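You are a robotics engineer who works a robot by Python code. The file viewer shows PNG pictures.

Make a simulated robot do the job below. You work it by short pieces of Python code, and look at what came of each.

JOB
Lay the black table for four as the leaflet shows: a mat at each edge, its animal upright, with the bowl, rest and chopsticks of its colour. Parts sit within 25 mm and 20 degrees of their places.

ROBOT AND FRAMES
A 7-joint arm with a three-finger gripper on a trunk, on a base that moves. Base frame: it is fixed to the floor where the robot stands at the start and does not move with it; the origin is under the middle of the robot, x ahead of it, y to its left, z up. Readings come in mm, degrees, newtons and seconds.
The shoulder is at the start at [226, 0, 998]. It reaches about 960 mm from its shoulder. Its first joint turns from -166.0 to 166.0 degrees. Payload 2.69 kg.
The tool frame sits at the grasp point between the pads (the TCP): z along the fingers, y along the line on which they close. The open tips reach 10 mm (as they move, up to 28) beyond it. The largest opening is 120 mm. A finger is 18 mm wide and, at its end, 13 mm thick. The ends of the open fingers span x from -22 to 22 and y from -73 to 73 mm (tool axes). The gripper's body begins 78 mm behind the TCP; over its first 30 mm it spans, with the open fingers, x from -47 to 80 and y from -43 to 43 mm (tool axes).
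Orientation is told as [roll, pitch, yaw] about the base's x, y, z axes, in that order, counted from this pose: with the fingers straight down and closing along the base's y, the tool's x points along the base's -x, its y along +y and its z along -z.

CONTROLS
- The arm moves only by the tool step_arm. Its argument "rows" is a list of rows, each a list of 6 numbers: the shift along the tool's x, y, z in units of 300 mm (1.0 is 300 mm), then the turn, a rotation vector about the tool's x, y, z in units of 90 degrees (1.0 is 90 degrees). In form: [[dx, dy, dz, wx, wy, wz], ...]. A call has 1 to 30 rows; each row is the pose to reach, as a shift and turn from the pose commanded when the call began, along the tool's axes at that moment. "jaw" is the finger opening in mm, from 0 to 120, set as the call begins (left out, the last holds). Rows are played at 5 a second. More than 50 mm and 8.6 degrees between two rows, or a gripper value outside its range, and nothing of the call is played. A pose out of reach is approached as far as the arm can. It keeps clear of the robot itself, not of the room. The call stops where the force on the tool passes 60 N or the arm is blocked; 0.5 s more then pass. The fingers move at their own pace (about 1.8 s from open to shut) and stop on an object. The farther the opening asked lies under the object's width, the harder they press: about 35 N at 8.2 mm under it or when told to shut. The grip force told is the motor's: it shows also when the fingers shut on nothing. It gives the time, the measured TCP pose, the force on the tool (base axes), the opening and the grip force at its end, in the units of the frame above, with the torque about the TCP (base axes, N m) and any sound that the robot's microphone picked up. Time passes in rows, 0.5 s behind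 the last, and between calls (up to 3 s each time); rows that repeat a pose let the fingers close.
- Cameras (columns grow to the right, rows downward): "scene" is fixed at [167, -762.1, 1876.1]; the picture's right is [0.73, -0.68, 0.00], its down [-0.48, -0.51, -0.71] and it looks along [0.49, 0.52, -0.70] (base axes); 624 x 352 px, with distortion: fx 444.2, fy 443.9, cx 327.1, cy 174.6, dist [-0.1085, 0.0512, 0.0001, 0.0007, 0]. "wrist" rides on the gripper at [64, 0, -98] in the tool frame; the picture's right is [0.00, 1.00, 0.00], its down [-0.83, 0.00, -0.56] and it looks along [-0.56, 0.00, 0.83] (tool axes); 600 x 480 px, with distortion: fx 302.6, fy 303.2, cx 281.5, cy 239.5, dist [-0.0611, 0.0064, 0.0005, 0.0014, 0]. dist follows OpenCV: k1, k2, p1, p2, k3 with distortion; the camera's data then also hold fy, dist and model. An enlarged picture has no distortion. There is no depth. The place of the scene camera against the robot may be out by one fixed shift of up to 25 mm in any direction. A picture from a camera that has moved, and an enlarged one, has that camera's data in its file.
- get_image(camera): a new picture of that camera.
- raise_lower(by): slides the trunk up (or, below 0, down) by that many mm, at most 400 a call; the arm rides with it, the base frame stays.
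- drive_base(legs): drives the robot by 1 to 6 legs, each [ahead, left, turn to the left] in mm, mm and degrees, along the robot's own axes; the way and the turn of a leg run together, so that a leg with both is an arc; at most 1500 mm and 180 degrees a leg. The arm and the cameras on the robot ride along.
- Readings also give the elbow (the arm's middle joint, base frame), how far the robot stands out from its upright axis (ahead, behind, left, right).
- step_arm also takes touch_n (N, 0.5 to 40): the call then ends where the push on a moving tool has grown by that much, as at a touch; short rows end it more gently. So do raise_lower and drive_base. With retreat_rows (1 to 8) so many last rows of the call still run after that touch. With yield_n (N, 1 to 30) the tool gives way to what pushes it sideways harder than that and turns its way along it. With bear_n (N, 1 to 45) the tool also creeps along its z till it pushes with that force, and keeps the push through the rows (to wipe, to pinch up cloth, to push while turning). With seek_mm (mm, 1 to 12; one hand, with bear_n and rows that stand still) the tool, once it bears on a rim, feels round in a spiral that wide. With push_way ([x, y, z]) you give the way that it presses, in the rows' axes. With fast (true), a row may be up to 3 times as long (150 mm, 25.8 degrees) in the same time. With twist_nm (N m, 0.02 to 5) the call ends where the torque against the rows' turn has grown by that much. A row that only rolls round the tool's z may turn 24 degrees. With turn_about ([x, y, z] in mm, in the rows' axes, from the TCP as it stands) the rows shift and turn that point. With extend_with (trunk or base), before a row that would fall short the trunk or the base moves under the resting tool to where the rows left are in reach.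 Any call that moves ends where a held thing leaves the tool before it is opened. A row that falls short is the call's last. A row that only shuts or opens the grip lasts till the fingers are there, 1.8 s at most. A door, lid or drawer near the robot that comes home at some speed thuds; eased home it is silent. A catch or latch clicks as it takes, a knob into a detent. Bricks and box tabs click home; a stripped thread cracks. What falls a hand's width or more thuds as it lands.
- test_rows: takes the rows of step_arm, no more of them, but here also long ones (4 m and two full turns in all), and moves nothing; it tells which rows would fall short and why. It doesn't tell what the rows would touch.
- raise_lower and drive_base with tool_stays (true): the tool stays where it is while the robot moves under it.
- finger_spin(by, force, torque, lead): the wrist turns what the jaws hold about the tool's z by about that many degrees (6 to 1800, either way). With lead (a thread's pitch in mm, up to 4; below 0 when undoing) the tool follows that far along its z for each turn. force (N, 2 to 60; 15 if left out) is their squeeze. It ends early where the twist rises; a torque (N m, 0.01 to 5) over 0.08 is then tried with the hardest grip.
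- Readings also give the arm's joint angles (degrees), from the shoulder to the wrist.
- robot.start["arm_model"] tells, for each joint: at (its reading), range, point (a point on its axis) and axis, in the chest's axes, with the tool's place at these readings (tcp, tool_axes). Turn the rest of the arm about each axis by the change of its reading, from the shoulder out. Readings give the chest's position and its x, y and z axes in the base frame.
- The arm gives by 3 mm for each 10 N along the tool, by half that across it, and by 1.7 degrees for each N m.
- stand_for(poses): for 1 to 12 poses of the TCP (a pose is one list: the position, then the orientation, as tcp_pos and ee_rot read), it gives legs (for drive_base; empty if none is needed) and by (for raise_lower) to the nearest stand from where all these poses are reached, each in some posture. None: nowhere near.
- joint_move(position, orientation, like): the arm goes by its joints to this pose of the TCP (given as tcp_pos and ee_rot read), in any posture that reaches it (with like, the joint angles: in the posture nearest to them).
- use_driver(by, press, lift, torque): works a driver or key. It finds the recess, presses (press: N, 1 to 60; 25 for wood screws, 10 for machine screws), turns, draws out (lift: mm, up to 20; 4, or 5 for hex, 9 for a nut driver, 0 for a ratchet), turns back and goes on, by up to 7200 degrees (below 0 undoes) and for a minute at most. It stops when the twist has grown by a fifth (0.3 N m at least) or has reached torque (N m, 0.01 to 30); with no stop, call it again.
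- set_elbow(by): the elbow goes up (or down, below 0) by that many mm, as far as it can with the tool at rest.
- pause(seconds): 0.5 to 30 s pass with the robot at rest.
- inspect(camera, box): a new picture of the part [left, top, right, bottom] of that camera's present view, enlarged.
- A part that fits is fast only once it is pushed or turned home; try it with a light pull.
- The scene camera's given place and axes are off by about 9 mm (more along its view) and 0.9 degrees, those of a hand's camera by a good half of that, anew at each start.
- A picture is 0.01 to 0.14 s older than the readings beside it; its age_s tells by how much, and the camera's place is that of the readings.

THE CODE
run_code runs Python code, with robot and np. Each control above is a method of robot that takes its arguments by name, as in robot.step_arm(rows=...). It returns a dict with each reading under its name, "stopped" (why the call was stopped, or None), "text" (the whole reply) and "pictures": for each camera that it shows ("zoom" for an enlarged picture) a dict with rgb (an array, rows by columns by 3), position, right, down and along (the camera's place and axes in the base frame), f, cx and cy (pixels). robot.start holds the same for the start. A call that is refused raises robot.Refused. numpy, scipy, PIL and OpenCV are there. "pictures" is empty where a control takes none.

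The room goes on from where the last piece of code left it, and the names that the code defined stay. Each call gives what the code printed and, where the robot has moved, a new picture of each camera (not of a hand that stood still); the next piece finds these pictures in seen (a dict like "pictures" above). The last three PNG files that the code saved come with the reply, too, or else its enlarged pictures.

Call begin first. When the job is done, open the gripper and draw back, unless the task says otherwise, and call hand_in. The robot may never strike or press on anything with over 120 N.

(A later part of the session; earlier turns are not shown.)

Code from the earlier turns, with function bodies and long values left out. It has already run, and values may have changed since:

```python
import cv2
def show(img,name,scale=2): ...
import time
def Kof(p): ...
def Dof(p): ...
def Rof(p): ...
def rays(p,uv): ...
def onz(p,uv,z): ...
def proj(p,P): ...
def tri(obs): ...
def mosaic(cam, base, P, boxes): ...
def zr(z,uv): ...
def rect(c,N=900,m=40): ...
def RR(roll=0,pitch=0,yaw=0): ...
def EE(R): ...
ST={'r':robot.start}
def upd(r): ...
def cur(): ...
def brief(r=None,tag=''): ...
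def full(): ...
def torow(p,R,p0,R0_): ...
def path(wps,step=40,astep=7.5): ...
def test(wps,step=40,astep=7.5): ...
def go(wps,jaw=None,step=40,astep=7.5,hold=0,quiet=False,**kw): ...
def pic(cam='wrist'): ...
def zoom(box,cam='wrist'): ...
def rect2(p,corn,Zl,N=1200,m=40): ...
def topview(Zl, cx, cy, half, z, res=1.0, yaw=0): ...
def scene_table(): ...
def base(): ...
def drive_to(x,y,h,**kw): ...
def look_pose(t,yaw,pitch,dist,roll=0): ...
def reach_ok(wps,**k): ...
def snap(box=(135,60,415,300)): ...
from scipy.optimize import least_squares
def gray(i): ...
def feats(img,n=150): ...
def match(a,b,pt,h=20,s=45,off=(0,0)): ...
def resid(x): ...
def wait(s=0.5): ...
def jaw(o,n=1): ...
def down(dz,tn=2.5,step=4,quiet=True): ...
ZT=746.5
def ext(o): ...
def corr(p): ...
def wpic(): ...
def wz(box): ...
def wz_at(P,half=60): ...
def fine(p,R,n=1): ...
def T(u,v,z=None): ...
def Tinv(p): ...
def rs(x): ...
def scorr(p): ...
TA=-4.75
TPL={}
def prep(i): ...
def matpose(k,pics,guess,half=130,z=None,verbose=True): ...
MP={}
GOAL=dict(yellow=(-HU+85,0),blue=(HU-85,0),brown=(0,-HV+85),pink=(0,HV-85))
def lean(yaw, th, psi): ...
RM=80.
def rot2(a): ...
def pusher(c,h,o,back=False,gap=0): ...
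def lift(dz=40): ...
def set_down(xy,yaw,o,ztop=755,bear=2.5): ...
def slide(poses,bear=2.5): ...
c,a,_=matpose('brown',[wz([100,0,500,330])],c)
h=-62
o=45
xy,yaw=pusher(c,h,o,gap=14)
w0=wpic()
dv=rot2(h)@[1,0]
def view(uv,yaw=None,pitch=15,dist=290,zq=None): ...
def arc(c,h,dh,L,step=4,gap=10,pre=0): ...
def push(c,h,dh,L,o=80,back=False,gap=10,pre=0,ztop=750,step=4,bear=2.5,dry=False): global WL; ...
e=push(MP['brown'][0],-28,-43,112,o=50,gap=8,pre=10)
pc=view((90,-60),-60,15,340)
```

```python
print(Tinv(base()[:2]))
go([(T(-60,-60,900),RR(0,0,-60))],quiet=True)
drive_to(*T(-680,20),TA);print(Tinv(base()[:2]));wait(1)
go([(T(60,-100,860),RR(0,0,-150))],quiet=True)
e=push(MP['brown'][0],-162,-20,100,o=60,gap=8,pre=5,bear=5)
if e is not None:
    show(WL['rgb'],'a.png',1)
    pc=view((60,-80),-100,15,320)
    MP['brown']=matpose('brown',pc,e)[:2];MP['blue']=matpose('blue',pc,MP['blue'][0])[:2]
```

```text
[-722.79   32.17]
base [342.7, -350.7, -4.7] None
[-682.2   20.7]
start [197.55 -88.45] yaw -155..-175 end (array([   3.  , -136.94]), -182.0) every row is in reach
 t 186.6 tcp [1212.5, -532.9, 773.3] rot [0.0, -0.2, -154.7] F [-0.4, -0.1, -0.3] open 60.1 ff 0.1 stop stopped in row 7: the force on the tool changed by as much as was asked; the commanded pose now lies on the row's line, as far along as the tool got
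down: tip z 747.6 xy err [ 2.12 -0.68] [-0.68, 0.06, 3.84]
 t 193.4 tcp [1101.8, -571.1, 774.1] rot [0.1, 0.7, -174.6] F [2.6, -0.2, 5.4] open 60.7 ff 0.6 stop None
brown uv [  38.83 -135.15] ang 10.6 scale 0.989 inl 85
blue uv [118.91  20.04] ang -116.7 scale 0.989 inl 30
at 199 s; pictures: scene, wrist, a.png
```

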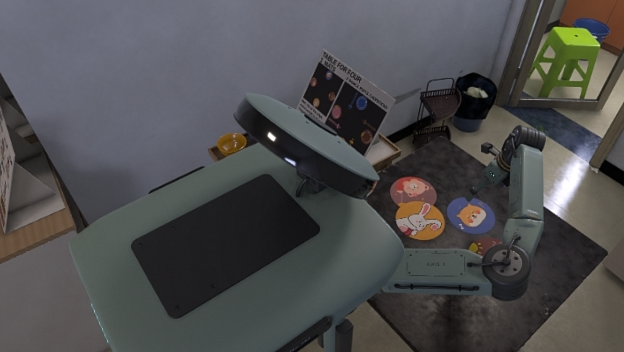

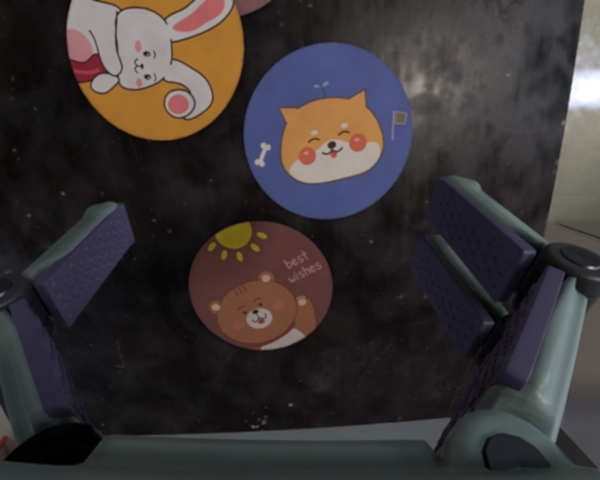

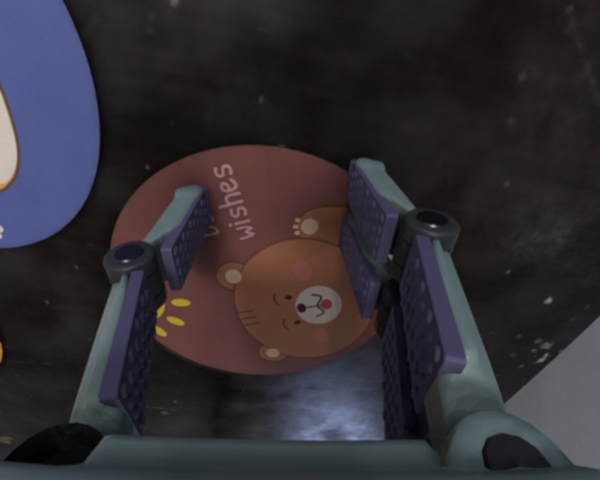

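```python
c=MP['brown'][0];o=100;h=-30
RM=79.3
xy,yaw=pusher(c,h,o,gap=4);print(Tinv(xy),yaw)
set_down(xy,yaw,o,749,4)
p=wpic();P,R=cur()
za=wz_at(P+R@[-9,-o/2,ext(o)],35);zb=wz_at(P+R@[-15,0,ext(o)],35);zc=wz_at(P+R@[-22,o/2,ext(o)],35)
show((np.hstack([za['rgb'],zb['rgb'],zc['rgb']])*2.).clip(0,255),'a.png',1)
```

```text
[-31.95 -96.59] -27.34308787150477
 t 205.3 tcp [981.0, -521.3, 764.9] rot [-0.1, 0.2, -27.3] F [0.1, 1.0, 0.3] open 100.0 ff 0.3 stop stopped in row 5: the force on the tool changed by as much as was asked; the commanded pose now lies on the row's line, as far along as the tool got
down: tip z 748.2 xy err [-0.    0.03] [-0.45, 0.0, 2.64]
at 206 s; pictures: scene, wrist, a.png
```

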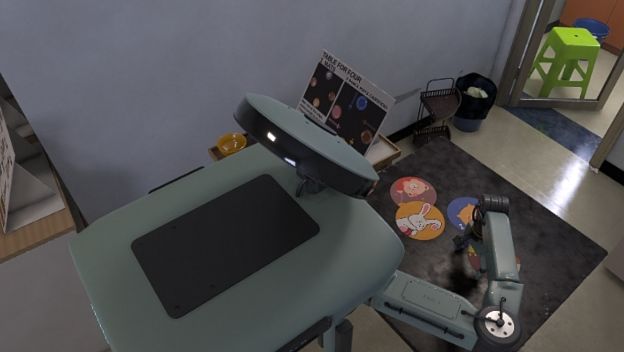

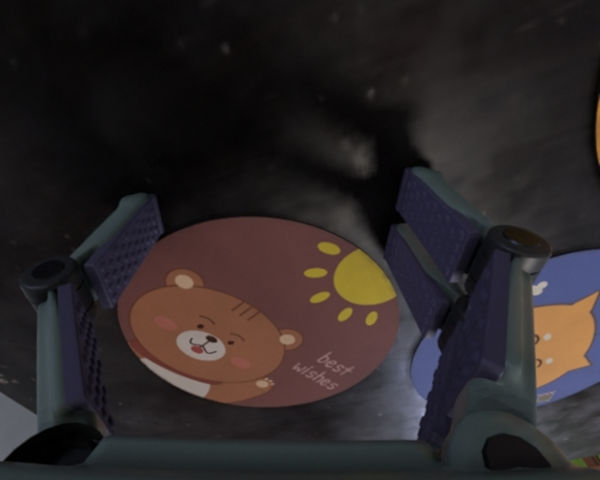

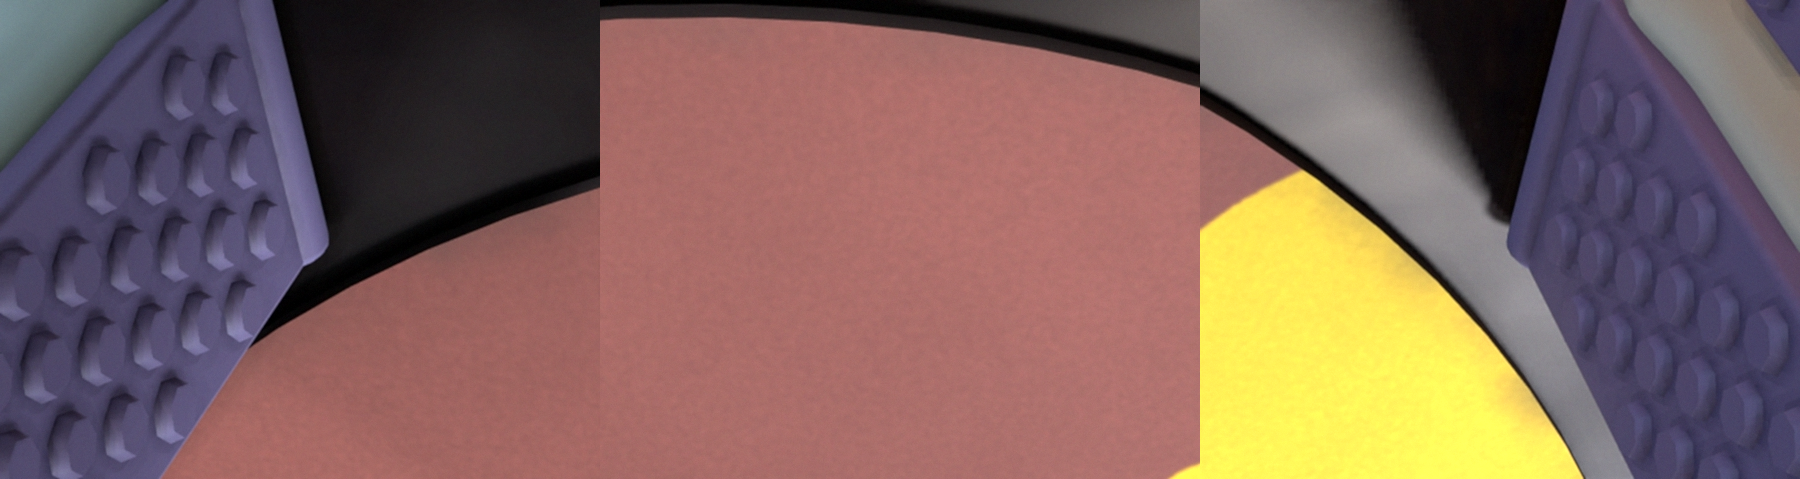

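```python
dv=rot2(h)@[1,0];ims=[]
for rng in (np.arange(-3,5,1.),np.arange(5,13,1.),np.arange(14,30,2.)):
    slide([pusher(c+dv*s,h,o) for s in rng],4)
    P,R=cur();print(ST['r']['torque'])
    za=wz_at(P+R@[-9,-o/2,ext(o)],35);zb=wz_at(P+R@[-15,0,ext(o)],35);zc=wz_at(P+R@[-22,o/2,ext(o)],35)
    ims.append(np.hstack([za['rgb'],zb['rgb'],zc['rgb']]))
show((np.vstack(ims)*2.).clip(0,255),'a.png',0.7)
```

```text
t 207.9 tcp [985.7, -525.4, 764.0] rot [0.0, 0.1, -27.3] F [-3.2, 0.4, 4.7] open 100.1 ff 1.5 stop None
[0.03, -0.01, 0.07]
 t 209.8 tcp [993.4, -531.0, 765.6] rot [0.0, -0.5, -27.2] F [-1.6, 1.7, 4.6] open 100.1 ff 1.6 stop None
[0.0, -0.07, 0.0]
 t 211.8 tcp [1009.1, -539.9, 766.6] rot [0.0, 0.1, -27.2] F [-1.0, 0.8, 2.7] open 100.1 ff 0.8 stop None
[-0.03, 0.01, -0.02]
at 212 s; pictures: scene, wrist, a.png
```

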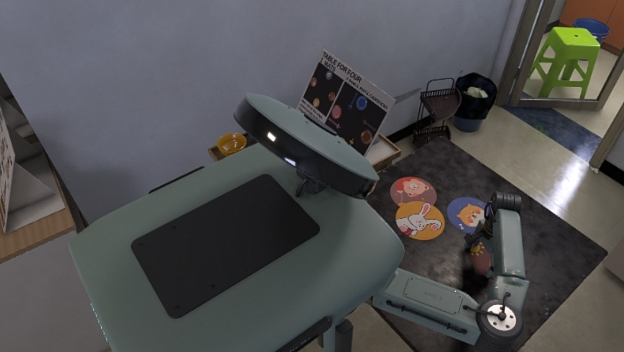

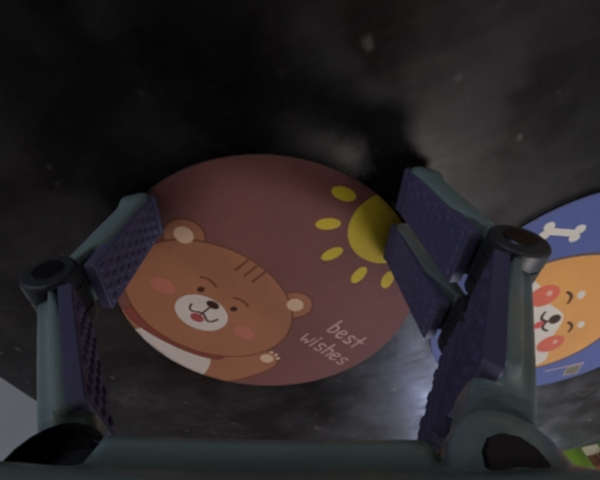

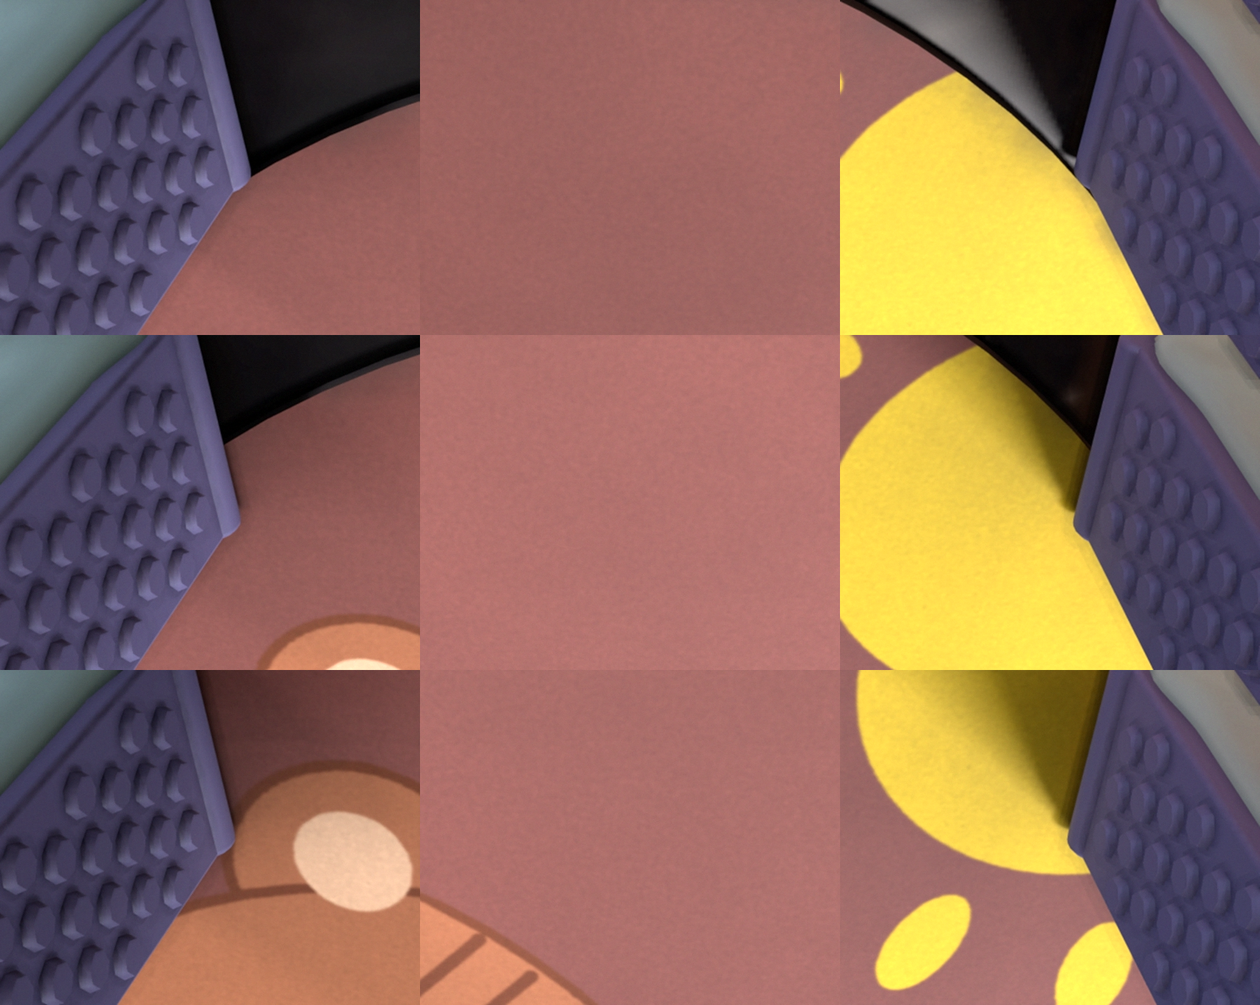

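```python
lift(60)
pc=view((40,-130),-60,15,280);c,a,_=matpose('brown',pc,c);MP['brown']=(c,a)
jaw(0)
tip=np.array([-21.5,0.5,25.0])
for y in (-120,-150,-180,-210):
    R=lean(y,50,38);w=(T(c[0],c[1],790)-R@tip,R)
    print(y,EE(R),R[:,2],test([(T(c[0],c[1],860),RR(0,0,y)),w,(T(c[0],c[1],748)-R@tip,R),(T(0,-270,748)-R@tip,R)]))
```

```text
brown uv [  44.99 -138.57] ang 10.6 scale 0.985 inl 65
-120 [  36.27   37.13 -107.45] [ 0.71  0.29 -0.64] every row is in reach
-150 [  36.27   37.13 -137.45] [ 0.76 -0.11 -0.64] every row is in reach
-180 [  36.27   37.13 -167.45] [ 0.6  -0.47 -0.64] every row is in reach
-210 [ 36.27  37.13 162.55] [ 0.29 -0.71 -0.64] every row is in reach
at 217 s; pictures: scene, wrist, 300_zoom.png, 301_zoom.png
```

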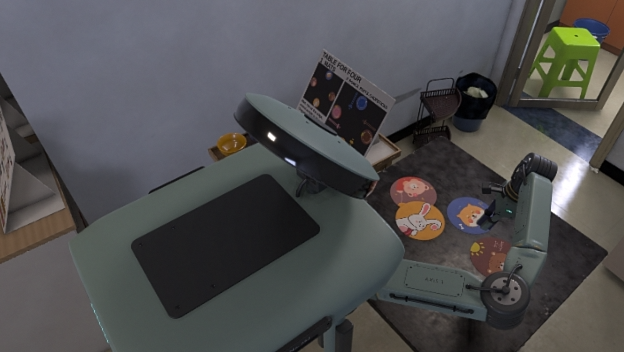

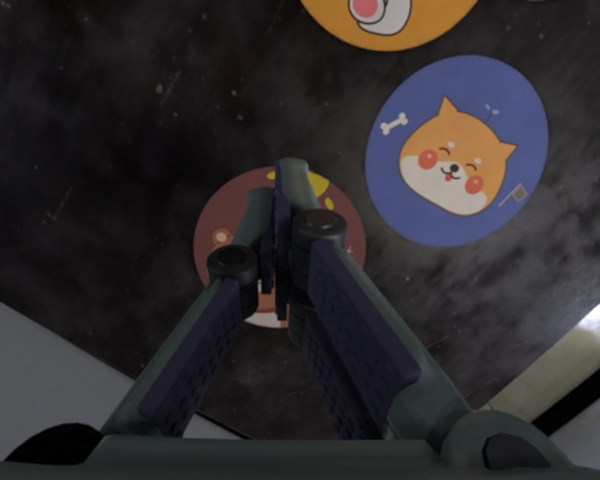

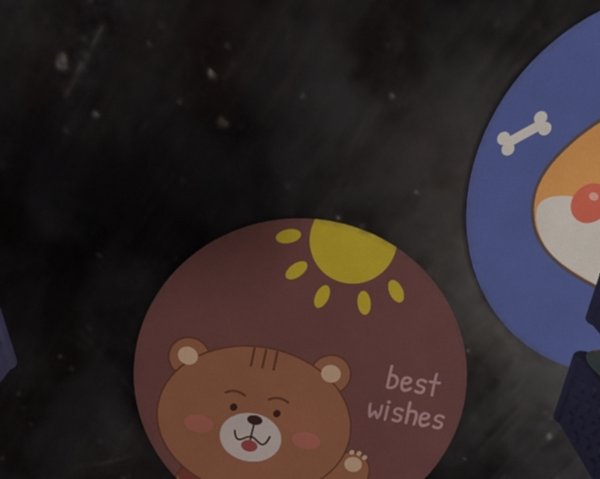

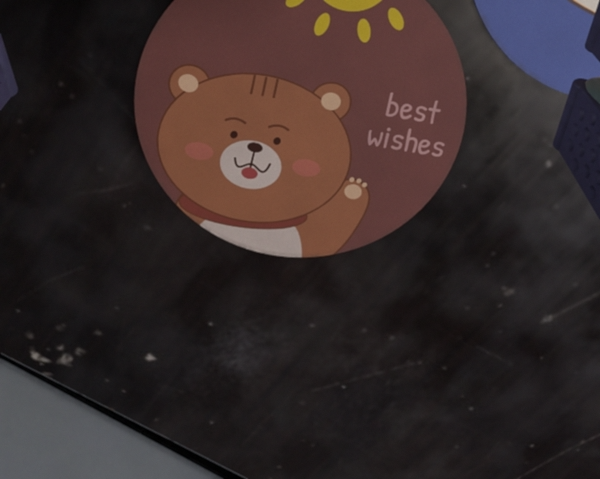

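```python
R=lean(-120,50,38)
w=(T(c[0],c[1],800)-R@tip,R)
go([(T(c[0],c[1],860),RR(0,0,-100)),w]);wait(1);print(ST['r']['elbow'],ST['r']['joint angles'])
fine(T(c[0],c[1],760)-R@tip,R);print(ST['r']['elbow'])
r=down(20,2.0,step=2);print('tip',cur()[0]+cur()[1]@tip)
r=upd(robot.step_arm(rows=[[0]*6]*6,bear_n=5,push_way=list(cur()[1].T@[0,0,-1])));brief();print(r.get('mean force'),r['torque'])
w0=wpic()
dvec=(np.array(GOAL['brown'])-c);dvec/=np.linalg.norm(dvec)
for i in range(2):
    p0,Rp=cur();d=np.r_[T(*dvec*10)-T(0,0),0]
    r=go([(p0+d,Rp)],step=2,bear_n=5,hold=2,push_way=list(Rp.T@[0,0,-1]));print(r.get('mean force'),r['torque'])
z=wz([240,260,330,340])
show(np.hstack([w0['rgb'][:479],(z['rgb']*1.8).clip(0,255)]),'a.png',1)
```

```text
t 220.4 tcp [1042.6, -559.6, 830.9] rot [36.1, 37.1, -107.5] F [-0.2, 1.2, 0.5] open 0.0 ff 27.7 stop None
[532.5, -723.2, 940.7] [97.0, 80.3, -87.8, 123.6, -95.7, 47.4, -39.4]
[524.2, -720.8, 918.6]
 t 225.6 tcp [1042.5, -561.4, 777.3] rot [36.4, 37.0, -107.3] F [-0.5, -0.2, 0.9] open 0.0 ff 27.1 stop stopped in row 7: the force on the tool changed by as much as was asked; the commanded pose now lies on the row's line, as far along as the tool got
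tip [1055.49 -570.93  748.53]
 t 226.9 tcp [1042.4, -561.4, 776.8] rot [36.7, 37.0, -107.1] F [0.9, -0.2, 5.8] open 0.0 ff 27.6 stop None
[0.41, 0.12, 4.38] [-0.04, -0.08, 0.01]
 t 228.7 tcp [1037.9, -569.2, 776.5] rot [36.8, 37.1, -107.1] F [0.0, 1.3, 4.1] open 0.0 ff 27.9 stop None
[0.52, 2.14, 4.7] [0.01, -0.05, 0.04]
 t 230.5 tcp [1032.5, -578.2, 777.8] rot [36.8, 37.1, -107.0] F [1.7, 1.6, 4.2] open 0.0 ff 27.9 stop None
[0.64, 1.47, 5.1] [0.03, -0.11, 0.01]
at 231 s; pictures: scene, wrist, a.png
```

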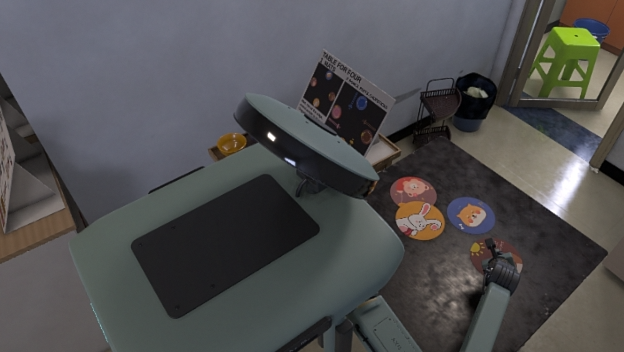

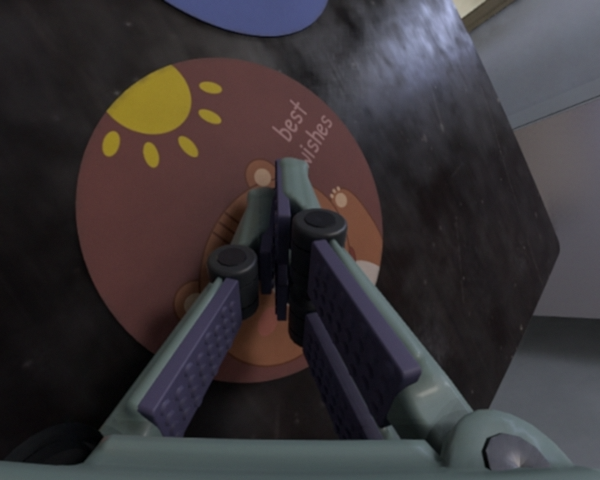

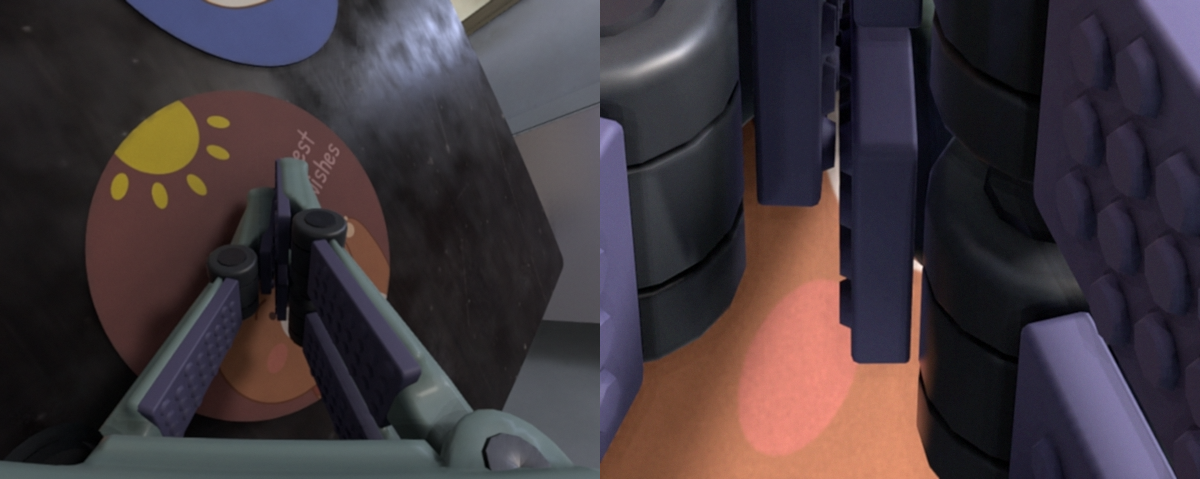

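```python
lift(50)
def corner_R(h,th=25,psi=32,off=None):
    # the corner's outward direction (-x,-y side) points along table heading h
    off=psi if off is None else off
    return lean(h+TA+off,th,psi)
def corner_down(uv,R,bear=2.5):
    go([(T(*uv,785)-R@tip,R)],quiet=True);wait(1.0);fine(T(*uv,755)-R@tip,R)
    r=go([(T(*uv,742)-R@tip,R)],step=1.5,touch_n=2.0,quiet=False)
    r=upd(robot.step_arm(rows=[[0]*6]*4,bear_n=bear,push_way=list(cur()[1].T@[0,0,-1])))
    q=cur()[0]+cur()[1]@tip;print('corner z %.1f'%q[2],'uv err',Tinv(q)-uv,r.get('mean force'))
def corner_slide(poses,bear=2.5):
    while poses:
        p0,Rc_=cur();z=(p0+Rc_@tip)[2];ch,poses=poses[:30],poses[30:]
        r=upd(robot.step_arm(rows=[torow(T(*uv,z)-R@tip,R,p0,Rc_) for uv,R in ch],bear_n=bear,push_way=list(Rc_.T@[0,0,-1])))
        if r['stopped'] or 'out of reach' in r['text']: print(r['text']);break
    q=cur()[0]+cur()[1]@tip;print('corner at',Tinv(q),'z %.1f'%q[2],r['force']);return r
h=-125;dv=rot2(h)@[1,0];R=corner_R(h)
go([(T(60,-100,860),RR(0,0,-100))],quiet=True)
corner_down(c-dv*(RM+8),R)
p=wpic();c0,a0,_=matpose('brown',[p],c)
corner_slide([(c-dv*(RM-s),R) for s in np.arange(-6,31,2.)])
show(p['rgb'],'a.png',1)
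c1,a1,_=matpose('brown',[wpic()],c)
```

```text
t 240.1 tcp [1104.6, -492.6, 776.2] rot [14.2, 20.8, -94.9] F [0.7, 0.4, 0.1] open 0.0 ff 27.3 stop stopped in row 9: the force on the tool changed by as much as was asked; the commanded pose now lies on the row's line, as far along as the tool got
corner z 745.9 uv err [ 0.82 -1.58] [-0.22, -0.32, 2.21]
brown uv [  45.55 -138.38] ang 10.8 scale 0.972 inl 25
corner at [ 73.49 -96.82] z 746.8 [0.7, 0.8, 3.3]
brown uv [  30.03 -163.43] ang 9.3 scale 0.983 inl 20
at 245 s; pictures: scene, wrist, a.png
```

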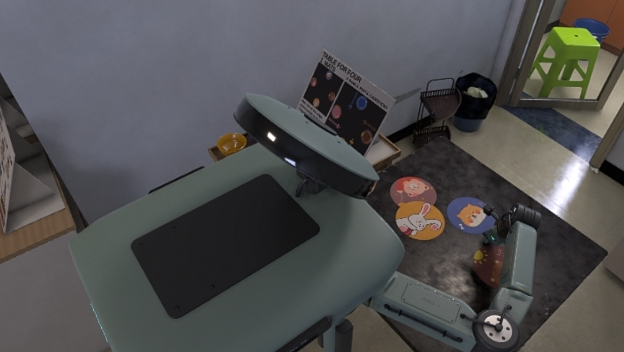

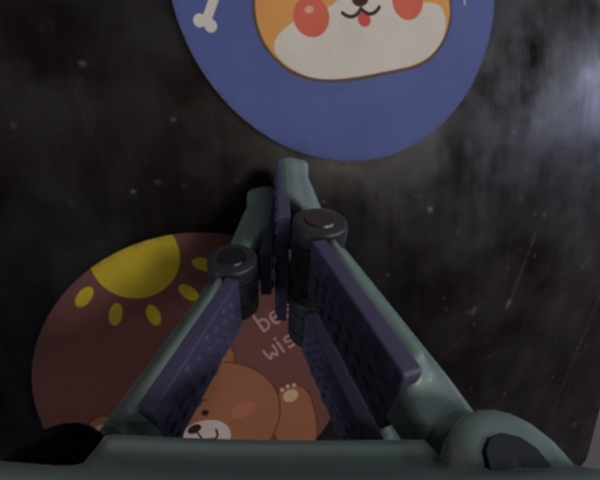

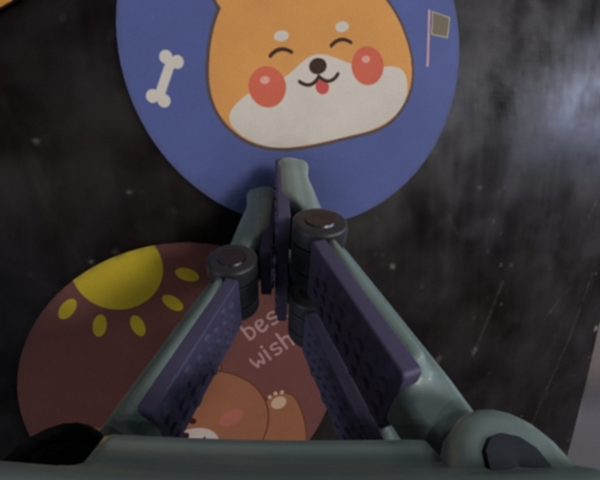

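```python
PM=dict(k=1.3,smax=0.85,rc=79.0)
def sim(C,h,segs,step=4.):
    """sticking push; segs=[(s,L)], s=v_t/v_n (left +), L along the normal. returns list of (P,h,C)"""
    k=PM['k'];C=np.array(C,float);out=[]
    for s,L in segs:
        n=max(1,int(np.ceil(abs(L)*np.hypot(1,s)/step)));dl=L/n
        for i in range(n):
            dh=-np.degrees(k/(1+k)*s*dl/RM)
            C=C+rot2(h+dh/2)@[dl,s*dl/(1+k)];h+=dh
            out.append((C-rot2(h)@[PM['rc'],0],h,C))
    return out
def simend(C,h,segs):
    k=PM['k'];C=np.array(C,float)
    for s,L in segs:
        dh=-np.degrees(k/(1+k)*s*L/RM);C=C+rot2(h+dh/2)@[1,s/(1+k)]*L*np.sinc(dh/360);h+=dh
    return C,h
def plan1(C,a,G,ga=0):
    d=np.array(G)-C;h0=np.degrees(np.arctan2(d[1],d[0]))
    def f(x):
        Ce,he=simend(C,x[0],[(x[1],x[2])]);return np.r_[Ce-G,0.3*(a+he-x[0]-ga)]
    s=least_squares(f,[h0+(a-ga)/2,0,np.linalg.norm(d)],bounds=([-999,-PM['smax'],0],[999,PM['smax'],900]))
    return s.x,f(s.x)/[1,1,.3]
def plan2(C,h,a,G,ga=0,wa=0.7):
    d=np.linalg.norm(np.array(G)-C);sm=PM['smax']
    def f(x):
        Ce,he=simend(C,h,[(x[i],x[3]/3) for i in range(3)]);return np.r_[Ce-G,wa*(a+he-h-ga),1.5*x[:3]]
    s=least_squares(f,[0,0,0,d],bounds=([-sm]*3+[0],[sm]*3+[900]));x=s.x
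    return [(x[i],x[3]/3) for i in range(3)],f(x)[:3]/[1,1,wa]
def wrap(a): return (a+180)%360-180
def seemat(k,guess):
    return matpose(k,[wz([0,205,290,437]),wz([190,205,480,437])],guess,half=110,z=ZT+1.3,verbose=False)[:2]
def corner_uv(): return Tinv(cur()[0]+cur()[1]@tip)
LOG=[];OFF=dict(v=20)
def CR(h): return corner_R(h,off=OFF['v'])
def cut(segs,Lm):
    out=[]
    for s,L in segs:
        l=min(L,Lm);Lm-=l
        if l>0.2: out.append((s,l))
    return out
def engage(k,C,h,gap=7):
    dv=rot2(h)@[1,0];R=CR(h)
    corner_down(C-dv*(RM+gap),R)
    corner_slide([(C-dv*(RM-s),R) for s in np.arange(-gap+2,1.1,2.)])
def state(k,guess,href):
    C,a=seemat(k,guess);d=C-corner_uv();h=href+wrap(np.degrees(np.arctan2(d[1],d[0]))-href)
    return C,a,h,np.linalg.norm(d)
def stretch(k,C,a,h,segs):
    PM['rc']=np.linalg.norm(C-corner_uv());S=sim(C,h,segs)
    corner_slide([(P,CR(hh)) for P,hh,_ in S])
    C2,a2,h2,dist=state(k,S[-1][2],S[-1][1]);a2=a+wrap(a2-a)
    print('  segs',np.round(segs,2).tolist(),'C',C2,'exp',S[-1][2],'da %.1f dh %.1f exp %.1f dist %.1f  a=%.1f'%(a2-a,h2-h,S[-1][1]-h,dist,a2))
    LOG.append((segs,C,a,h,C2,a2,h2));MP[k]=(C2,a2)
    return C2,a2,h2,dist
def release(h):
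    p,R=cur();b=np.r_[rot2(h+TA)@[-3,0],1.]
    go([(p+b,R),(p+b+[0,0,35],R)],quiet=True,step=10)
def steer(k,C,a,h,G,ga=0,Lm=35,nmax=12):
    for i in range(nmax):
        segs,err=plan2(C,h,a,G,ga);Lt=sum(L for _,L in segs)
        if Lt<1.5: break
        C,a,h,dist=stretch(k,C,a,h,cut(segs,Lm if Lt>Lm+8 else Lt))
        if abs(dist-RM)>6: print('LOST CONTACT');return C,a,h,False
        if Lt<=Lm+8: break
    return C,a,h,True
release(-125)
C,a=seemat('brown',c1);print(C,a)
x,e=plan1(C,a,GOAL['brown']);print(x,e)
engage('brown',C,x[0]);C,a,h,dist=state('brown',C,x[0]);print(C,a,h,dist)
C,a,h,ok=steer('brown',C,a,h,GOAL['brown'])
release(h);show(wpic()['rgb'],'a.png',1)
```

```text
[  28.51 -162.83] 9.286280368747402
[-105.45    0.21  110.1 ] [0. 0. 0.]
 t 252.4 tcp [1058.9, -498.6, 777.0] rot [13.9, 21.1, -87.7] F [-0.1, 0.9, -0.1] open 0.0 ff 27.1 stop stopped in row 7: the force on the tool changed by as much as was asked; the commanded pose now lies on the row's line, as far along as the tool got
corner z 746.7 uv err [0.17 1.78] [-0.4, 0.06, 2.38]
corner at [ 47.85 -86.46] z 747.3 [-0.5, 0.9, 3.0]
[  28.3  -165.69] 9.503175680597874 -103.86077985888306 81.60491126478823
corner at [  52.82 -124.96] z 746.9 [0.0, 1.2, 4.4]
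  segs [[0.42, 35.0]] C [  17.89 -196.57] exp [  24.24 -201.01] da -4.9 dh -12.1 exp -6.0 dist 79.7  a=4.6
corner at [  28.87 -154.47] z 747.1 [0.7, -0.1, 0.8]
  segs [[-0.85, 24.56], [0.83, 10.44]] C [  31.04 -251.44] exp [   0.51 -227.11] da -4.6 dh 27.3 exp 5.0 dist 97.0  a=-0.0
LOST CONTACT
at 261 s; pictures: scene, wrist, a.png
```

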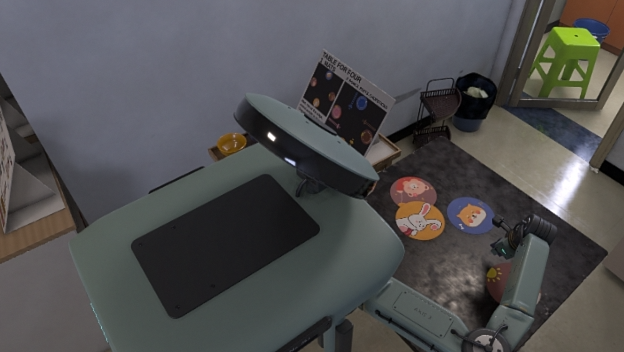

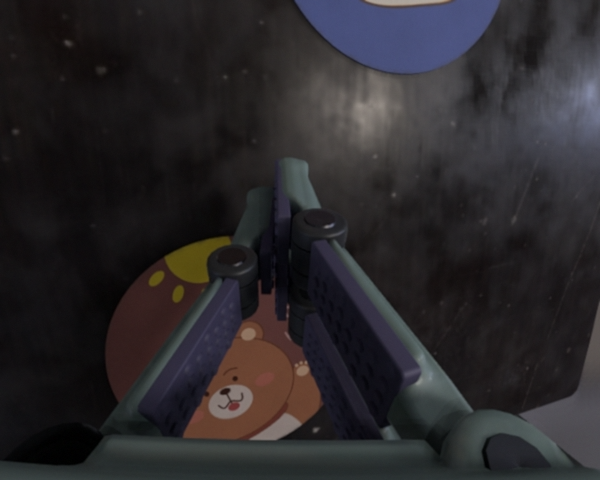

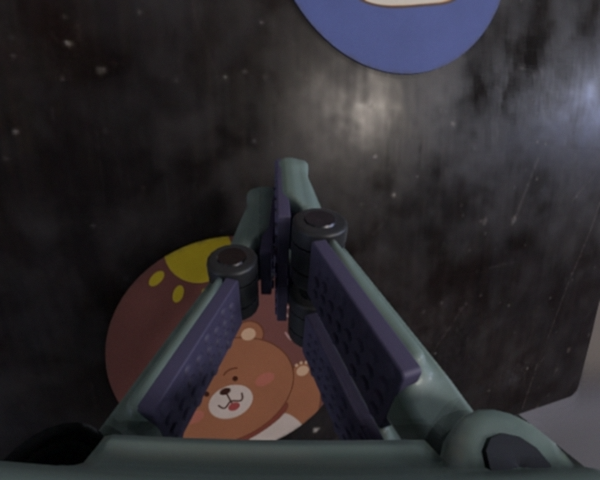

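```python
wclosed=wpic()
FM=np.ones((480,600),np.uint8)
cv2.fillPoly(FM,[np.int32([[272,152],[312,152],[318,205],[352,215],[352,243],[425,355],[470,405],[520,405],[599,440],[599,479],[0,479],[0,440],[45,418],[100,415],[203,280],[203,250],[230,240],[243,182],[270,182]])],0)
cv2.fillPoly(FM,[np.int32([[262,326],[284,326],[285,342],[300,352],[325,428],[200,428],[245,328]])],1)
def validmask(p,raw,cx,cy,half,z,res):
    q=dict(raw);q['rgb']=np.repeat(FM[...,None]*255,3,2).astype(np.uint8)
    return topview([q],cx,cy,half,z,res,TA)[0][...,0]>200
def track(k,pics,guess,a0=None,closed=True,span=30,raw=None,dbg=False):
    res=1.0;half=80+span+2;z=ZT+1.3;cx,cy=T(*guess)
    img,tW,tI=topview(pics,cx,cy,half,z,res,TA);m=img.max(-1)>0
    if closed: m&=validmask(None,raw,cx,cy,half,z,res)
    m=cv2.erode(m.astype(np.uint8),np.ones((3,3),np.uint8)).astype(np.float32)
    I_=cv2.GaussianBlur(np.log(img.astype(np.float32)+12),(0,0),0.8)
    t0=cv2.resize(TPL[k],None,fx=0.5*0.99,fy=0.5*0.99,interpolation=cv2.INTER_AREA);n=t0.shape[0];c0=170.5*0.495-.5
    t0=cv2.GaussianBlur(np.log(t0.astype(np.float32)+12),(0,0),0.6)
    g=np.mgrid[:161,:161];tm=(np.hypot(g[0]-80,g[1]-80)<77).astype(np.float32)
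    cc=lambda a,b:cv2.matchTemplate(np.ascontiguousarray(a),np.ascontiguousarray(b),cv2.TM_CCORR)
    N=np.maximum(cc(m,tm),1);Si=[cc(I_[...,c]*m,tm) for c in range(3)];Vi=sum(cc(I_[...,c]**2*m,tm)-Si[c]**2/N for c in range(3))
    def score(a):
        M=cv2.getRotationMatrix2D((c0,c0),a,1);M[:,2]+=80-c0;t=cv2.warpAffine(t0,M,(161,161),borderMode=cv2.BORDER_REPLICATE)
        num=0;Vt=0
        for c in range(3):
            tc=(t[...,c]-t[...,c].mean())*tm;St=cc(m,tc);num=num+cc(I_[...,c]*m,tc)-Si[c]*St/N;Vt=Vt+cc(m,tc*tc)-St**2/N
        s=num/np.sqrt(np.maximum(Vi*Vt,1e-3));s[N<3000]=0
        return s
    angs=np.arange(0,360,5.) if a0 is None else a0+np.arange(-30,31,3.)
    ab=angs[np.argmax([score(a).max() for a in angs])];angs=ab+np.arange(-3,3.1,0.5)
    ab=angs[np.argmax([score(a).max() for a in angs])];s=score(ab);j,i=np.unravel_index(s.argmax(),s.shape)
    dx=dy=0
    if 0<i<s.shape[1]-1 and 0<j<s.shape[0]-1:
        dx=.5*(s[j,i-1]-s[j,i+1])/(s[j,i-1]-2*s[j,i]+s[j,i+1]);dy=.5*(s[j-1,i]-s[j+1,i])/(s[j-1,i]-2*s[j,i]+s[j+1,i])
    if dbg: show((img*m[...,None]*1.6).clip(0,255),'dbg.png',2)
    return Tinv(tW([i+dx+80,j+dy+80])[0]),(wrap(ab) if a0 is None else ab),float(s.max())
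t0=time.time();print(track('brown',[wclosed],(5,-228),5,raw=wclosed,dbg=True),time.time()-t0)
pc=view((5,-228),-90,15,280)
print(track('brown',pc,(5,-228),None,closed=False));MP['brown']=matpose('brown',pc,(5,-228))[:2]
```

```text
(array([   8.15, -230.54]), np.float64(6.5), 0.8816409707069397) 3.1201460361480713
(array([   6.86, -231.36]), np.float64(7.0), 0.8630166053771973)
brown uv [   6.79 -231.01] ang 7.2 scale 0.985 inl 51
at 264 s; pictures: scene, wrist, dbg.png
```

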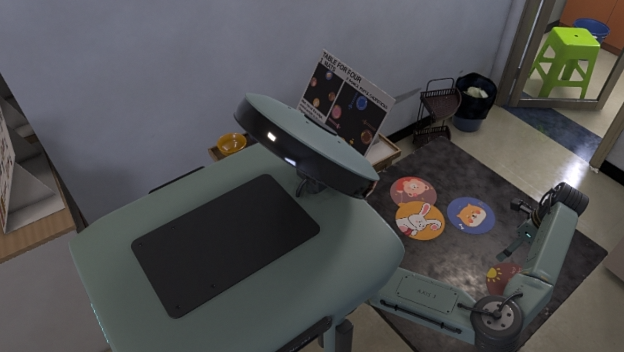

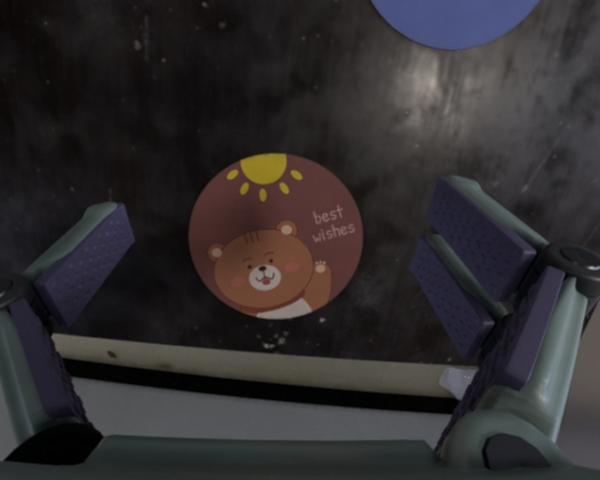

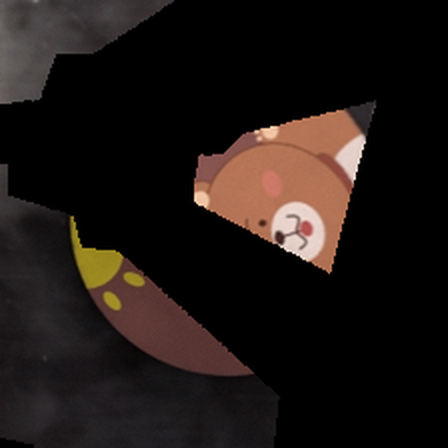

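```python
def seemat(k,guess,a0=None):
    raw=wpic();C,a,s=track(k,[raw],guess,MP[k][1] if a0 is None else a0,raw=raw,span=22)
    if s<0.75: print('weak match',s)
    return C,a
def clearlook(k,guess,yaw=None,dist=270,pitch=15):
    pc=view(guess,yaw,pitch,dist);C,a,im=matpose(k,pc,guess);MP[k]=(C,a);return C,a
C,a=MP['brown'];x,e=plan1(C,a,GOAL['brown']);print(x,e)
jaw(0)
engage('brown',C,x[0]);C,a,h,dist=state('brown',C,x[0]);print(C,a,h,dist)
segs,err=plan2(C,h,a,GOAL['brown']);Lt=sum(L for _,L in segs);sm=np.mean([s for s,_ in segs]);print(segs,err)
C,a,h,dist=stretch('brown',C,a,h,[(sm,Lt)])
release(h);clearlook('brown',C,-90)
```

```text
[-107.68    0.46   38.36] [0. 0. 0.]
 t 271.6 tcp [1032.4, -568.3, 777.3] rot [13.7, 20.9, -90.0] F [-0.4, 0.2, 0.3] open 0.1 ff 21.0 stop stopped in row 7: the force on the tool changed by as much as was asked; the commanded pose now lies on the row's line, as far along as the tool got
corner z 747.0 uv err [-2.46 -1.18] [-0.32, 0.17, 2.58]
corner at [  29.6  -153.99] z 746.5 [-0.1, 0.9, 2.6]
weak match 0.7092012166976929
[   7.23 -230.21] 7.175851781562681 -106.35592405886099 79.43446990177974
[(np.float64(0.5279216423317473), np.float64(13.162247345564447)), (np.float64(0.40292089331543385), np.float64(13.162247345564447)), (np.float64(0.2773076955654984), np.float64(13.162247345564447))] [ 0.2  -0.11  0.68]
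corner at [  30.85 -198.26] z 747.0 [-0.6, 1.0, 1.1]
weak match 0.7360600829124451
  segs [[0.4, 39.49]] C [  -6.74 -267.6 ] exp [   0.5  -269.71] da -5.0 dh -12.1 exp -6.5 dist 78.9  a=2.2
brown uv [  -7.66 -269.14] ang 1.8 scale 0.990 inl 57
at 280 s; pictures: scene, wrist, 376_zoom.png, 377_zoom.png
```

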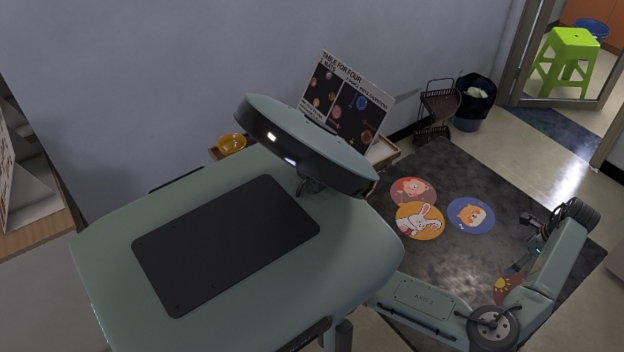

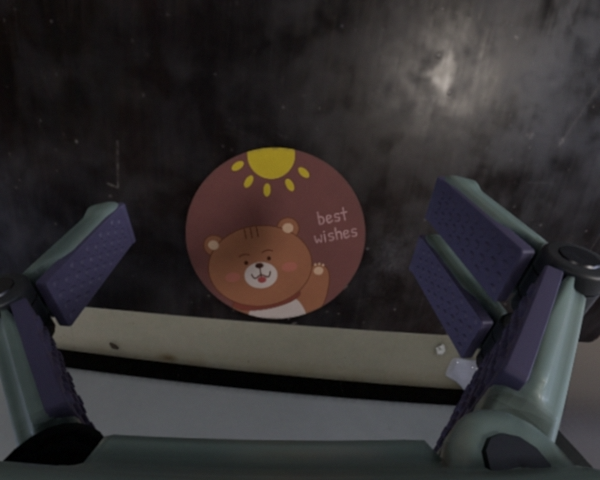

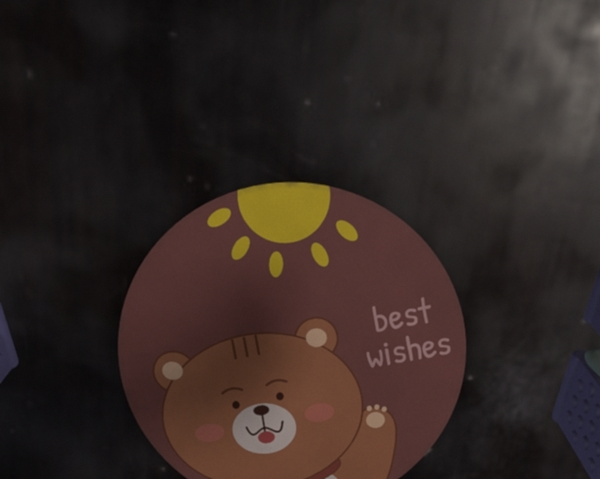

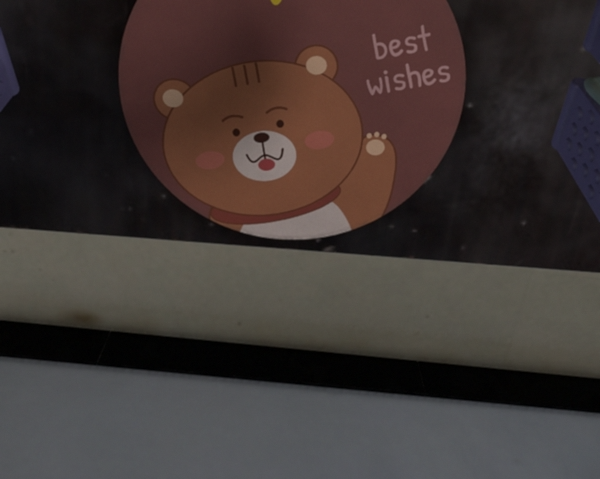

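```python
PM.update(sig=0.06,rho=0.2,ssat=0.45,smax=1.6)
def rates(s):
    f=np.tanh(s/PM['ssat']);sg=PM['sig']*f
    return sg,-np.degrees((s-sg)/RM),-PM['rho']*f   # side slip, dh/dl, da/dl
def sim(C,h,segs,step=4.):
    C=np.array(C,float);out=[]
    for s,L in segs:
        sg,kh,ka=rates(s);n=max(1,int(np.ceil(abs(L)*np.hypot(1,s)/step)));dl=L/n
        for i in range(n):
            dh=kh*dl;C=C+rot2(h+dh/2)@[dl,sg*dl];h+=dh;out.append((C-rot2(h)@[PM['rc'],0],h,C))
    return out
def simend(C,h,a,segs):
    C=np.array(C,float)
    for s,L in segs:
        sg,kh,ka=rates(s);dh=kh*L;C=C+rot2(h+dh/2)@[1,sg]*L*np.sinc(dh/360);h+=dh;a+=ka*L
    return C,h,a
def push_reach(C,h,segs):
    S=sim(C,h,segs,step=25);R=CR(h);P=np.array(C)-rot2(h)@[RM+7,0]
    return reach_ok([(T(*P,790)-R@tip,R),(T(*P,ZT)-R@tip,R)]+[(T(*q,ZT)-CR(hh)@tip,CR(hh)) for q,hh,_ in S])
jaw(0)
C,a=MP['blue'];h=-100
print(push_reach(C,h,[(-1.2,110)]))
go([(T(110,40,850),RR(0,0,-85))],quiet=True)
engage('blue',C,h);C,a,h,dist=state('blue',C,h);print(C,a,h,dist)
for i in range(3):
    C,a,h,dist=stretch('blue',C,a,h,[(-1.2,28)])
    if abs(dist-RM)>5: break
print(ST['r']['joint angles'])
```

```text
(True, 'every row is in reach')
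 t 290.2 tcp [1155.6, -326.0, 777.8] rot [14.2, 20.7, -82.1] F [-0.5, 0.1, 1.9] open 0.0 ff 18.5 stop stopped in row 10: the force on the tool changed by as much as was asked; the commanded pose now lies on the row's line, as far along as the tool got
corner z 747.1 uv err [ 0.3  -1.22] [-0.04, -0.26, 2.94]
corner at [131.95  97.38] z 746.2 [-1.0, 1.8, 3.8]
[118.35  21.09] -115.70992934057487 -100.10761967413805 77.49039822254016
corner at [101.02  67.69] z 745.9 [-1.4, -0.5, 1.8]
  segs [[-1.2, 28.0]] C [117.96  -8.67] exp [117.4   -6.75] da 8.5 dh 22.6 exp 23.1 dist 78.2  a=-107.2
corner at [79.98 29.93] z 746.1 [0.6, 0.4, 2.8]
  segs [[-1.2, 28.0]] C [124.41 -35.02] exp [127.78 -34.74] da 8.0 dh 21.9 exp 23.1 dist 78.7  a=-99.2
corner at [ 78.11 -12.76] z 747.3 [-1.8, 1.1, 5.0]
  segs [[-1.2, 28.0]] C [143.15 -59.15] exp [143.23 -55.56] da 7.5 dh 20.1 exp 23.1 dist 79.9  a=-91.7
[49.3, 87.0, -88.0, 78.4, -68.9, 98.3, -136.1]
at 300 s; pictures: scene, wrist
```

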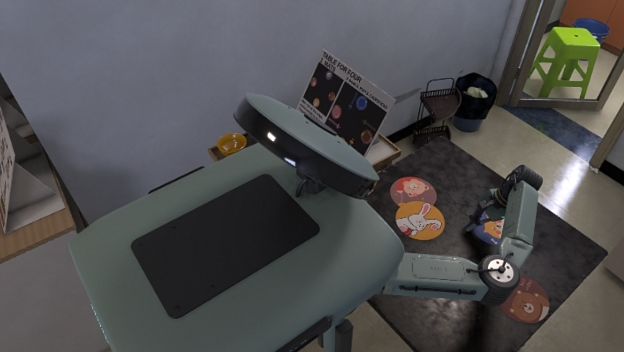

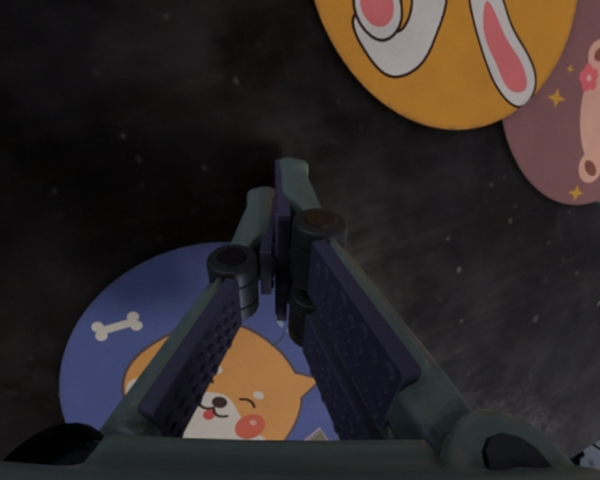

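```python
PM.update(sig=0.12,rho=0.285,ssat=0.6)
def yaw_now():
    R=cur()[1];f=-R[:,0];return np.degrees(np.arctan2(f[1],f[0]))
def turn_to(pos,yaw,want=None):
    """go to pos with fingers down at yaw; pick the turn that keeps joint 7 in range (want = preferred joint 7)"""
    y0=yaw_now();j7=ST['r']['joint angles'][6];d0=wrap(yaw-y0)
    opts=[d for d in (d0,d0-360,d0+360) if abs(j7-d)<200]
    opts.sort(key=lambda d: abs(j7-d-want) if want is not None else abs(d)+3*max(0,abs(j7-d)-150))
    p0=cur()[0]
    for d in opts:
        n=max(1,int(np.ceil(abs(d)/60)));wps=[(p0+(np.array(pos)-p0)*i/n,RR(0,0,y0+d*i/n)) for i in range(1,n+1)]
        # test the first part only if the way is long
        ok,t=reach_ok(wps)
        if ok: 
            r=go(wps,quiet=True);print('turned %.0f'%d,'j',r['joint angles']);return True
        print('no',d,t)
    return False
C,a,h,dist=stretch('blue',C,a,h,[(-1.2,26)])
release(h);lift(30)
print(turn_to(np.r_[T(*(C-rot2(30)@[100,0])),860],30+TA+20+15,want=150))
print(push_reach(C,30,[(-1.3,175)]),simend(C,30,a,[(-1.3,175)]))
```

```text
corner at [ 88.89 -51.92] z 746.9 [1.5, 0.4, 3.4]
  segs [[-1.2, 26.0]] C [166.59 -70.34] exp [165.25 -72.92] da 5.5 dh 22.2 exp 20.4 dist 79.9  a=-86.2
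no -302.85 would fall short: row 19, 20, 21, 22, 23, 24, 25, 26, 27, 28, 29, 30 (row 19: joint 6, 7 at its end (1 is at the shoulder); short by 3.0 mm and 163.0 degrees; another posture of the arm reaches the last pose; with extend_with the robot looks for a place from which the rows are in reach)
False
(False, 'would fall short: row 3, 4, 5, 6, 7, 8, 9, 10, 11, 12, 13, 14, 15, 16, 17, 18, 19, 20, 21, 22, 23, 24, 25, 26, 27, 28 (row 3: joint 6, 7 at its end (1 is at the shoulder); short by 16.0 mm and 9.0 degrees; another posture of the arm reaches the last pose; with extend_with the robot looks for a place from which the rows are in reach)') (array([148.18,  58.59]), np.float64(179.59332426158002), np.float64(-37.62706366176179))
at 305 s; pictures: scene, wrist
```

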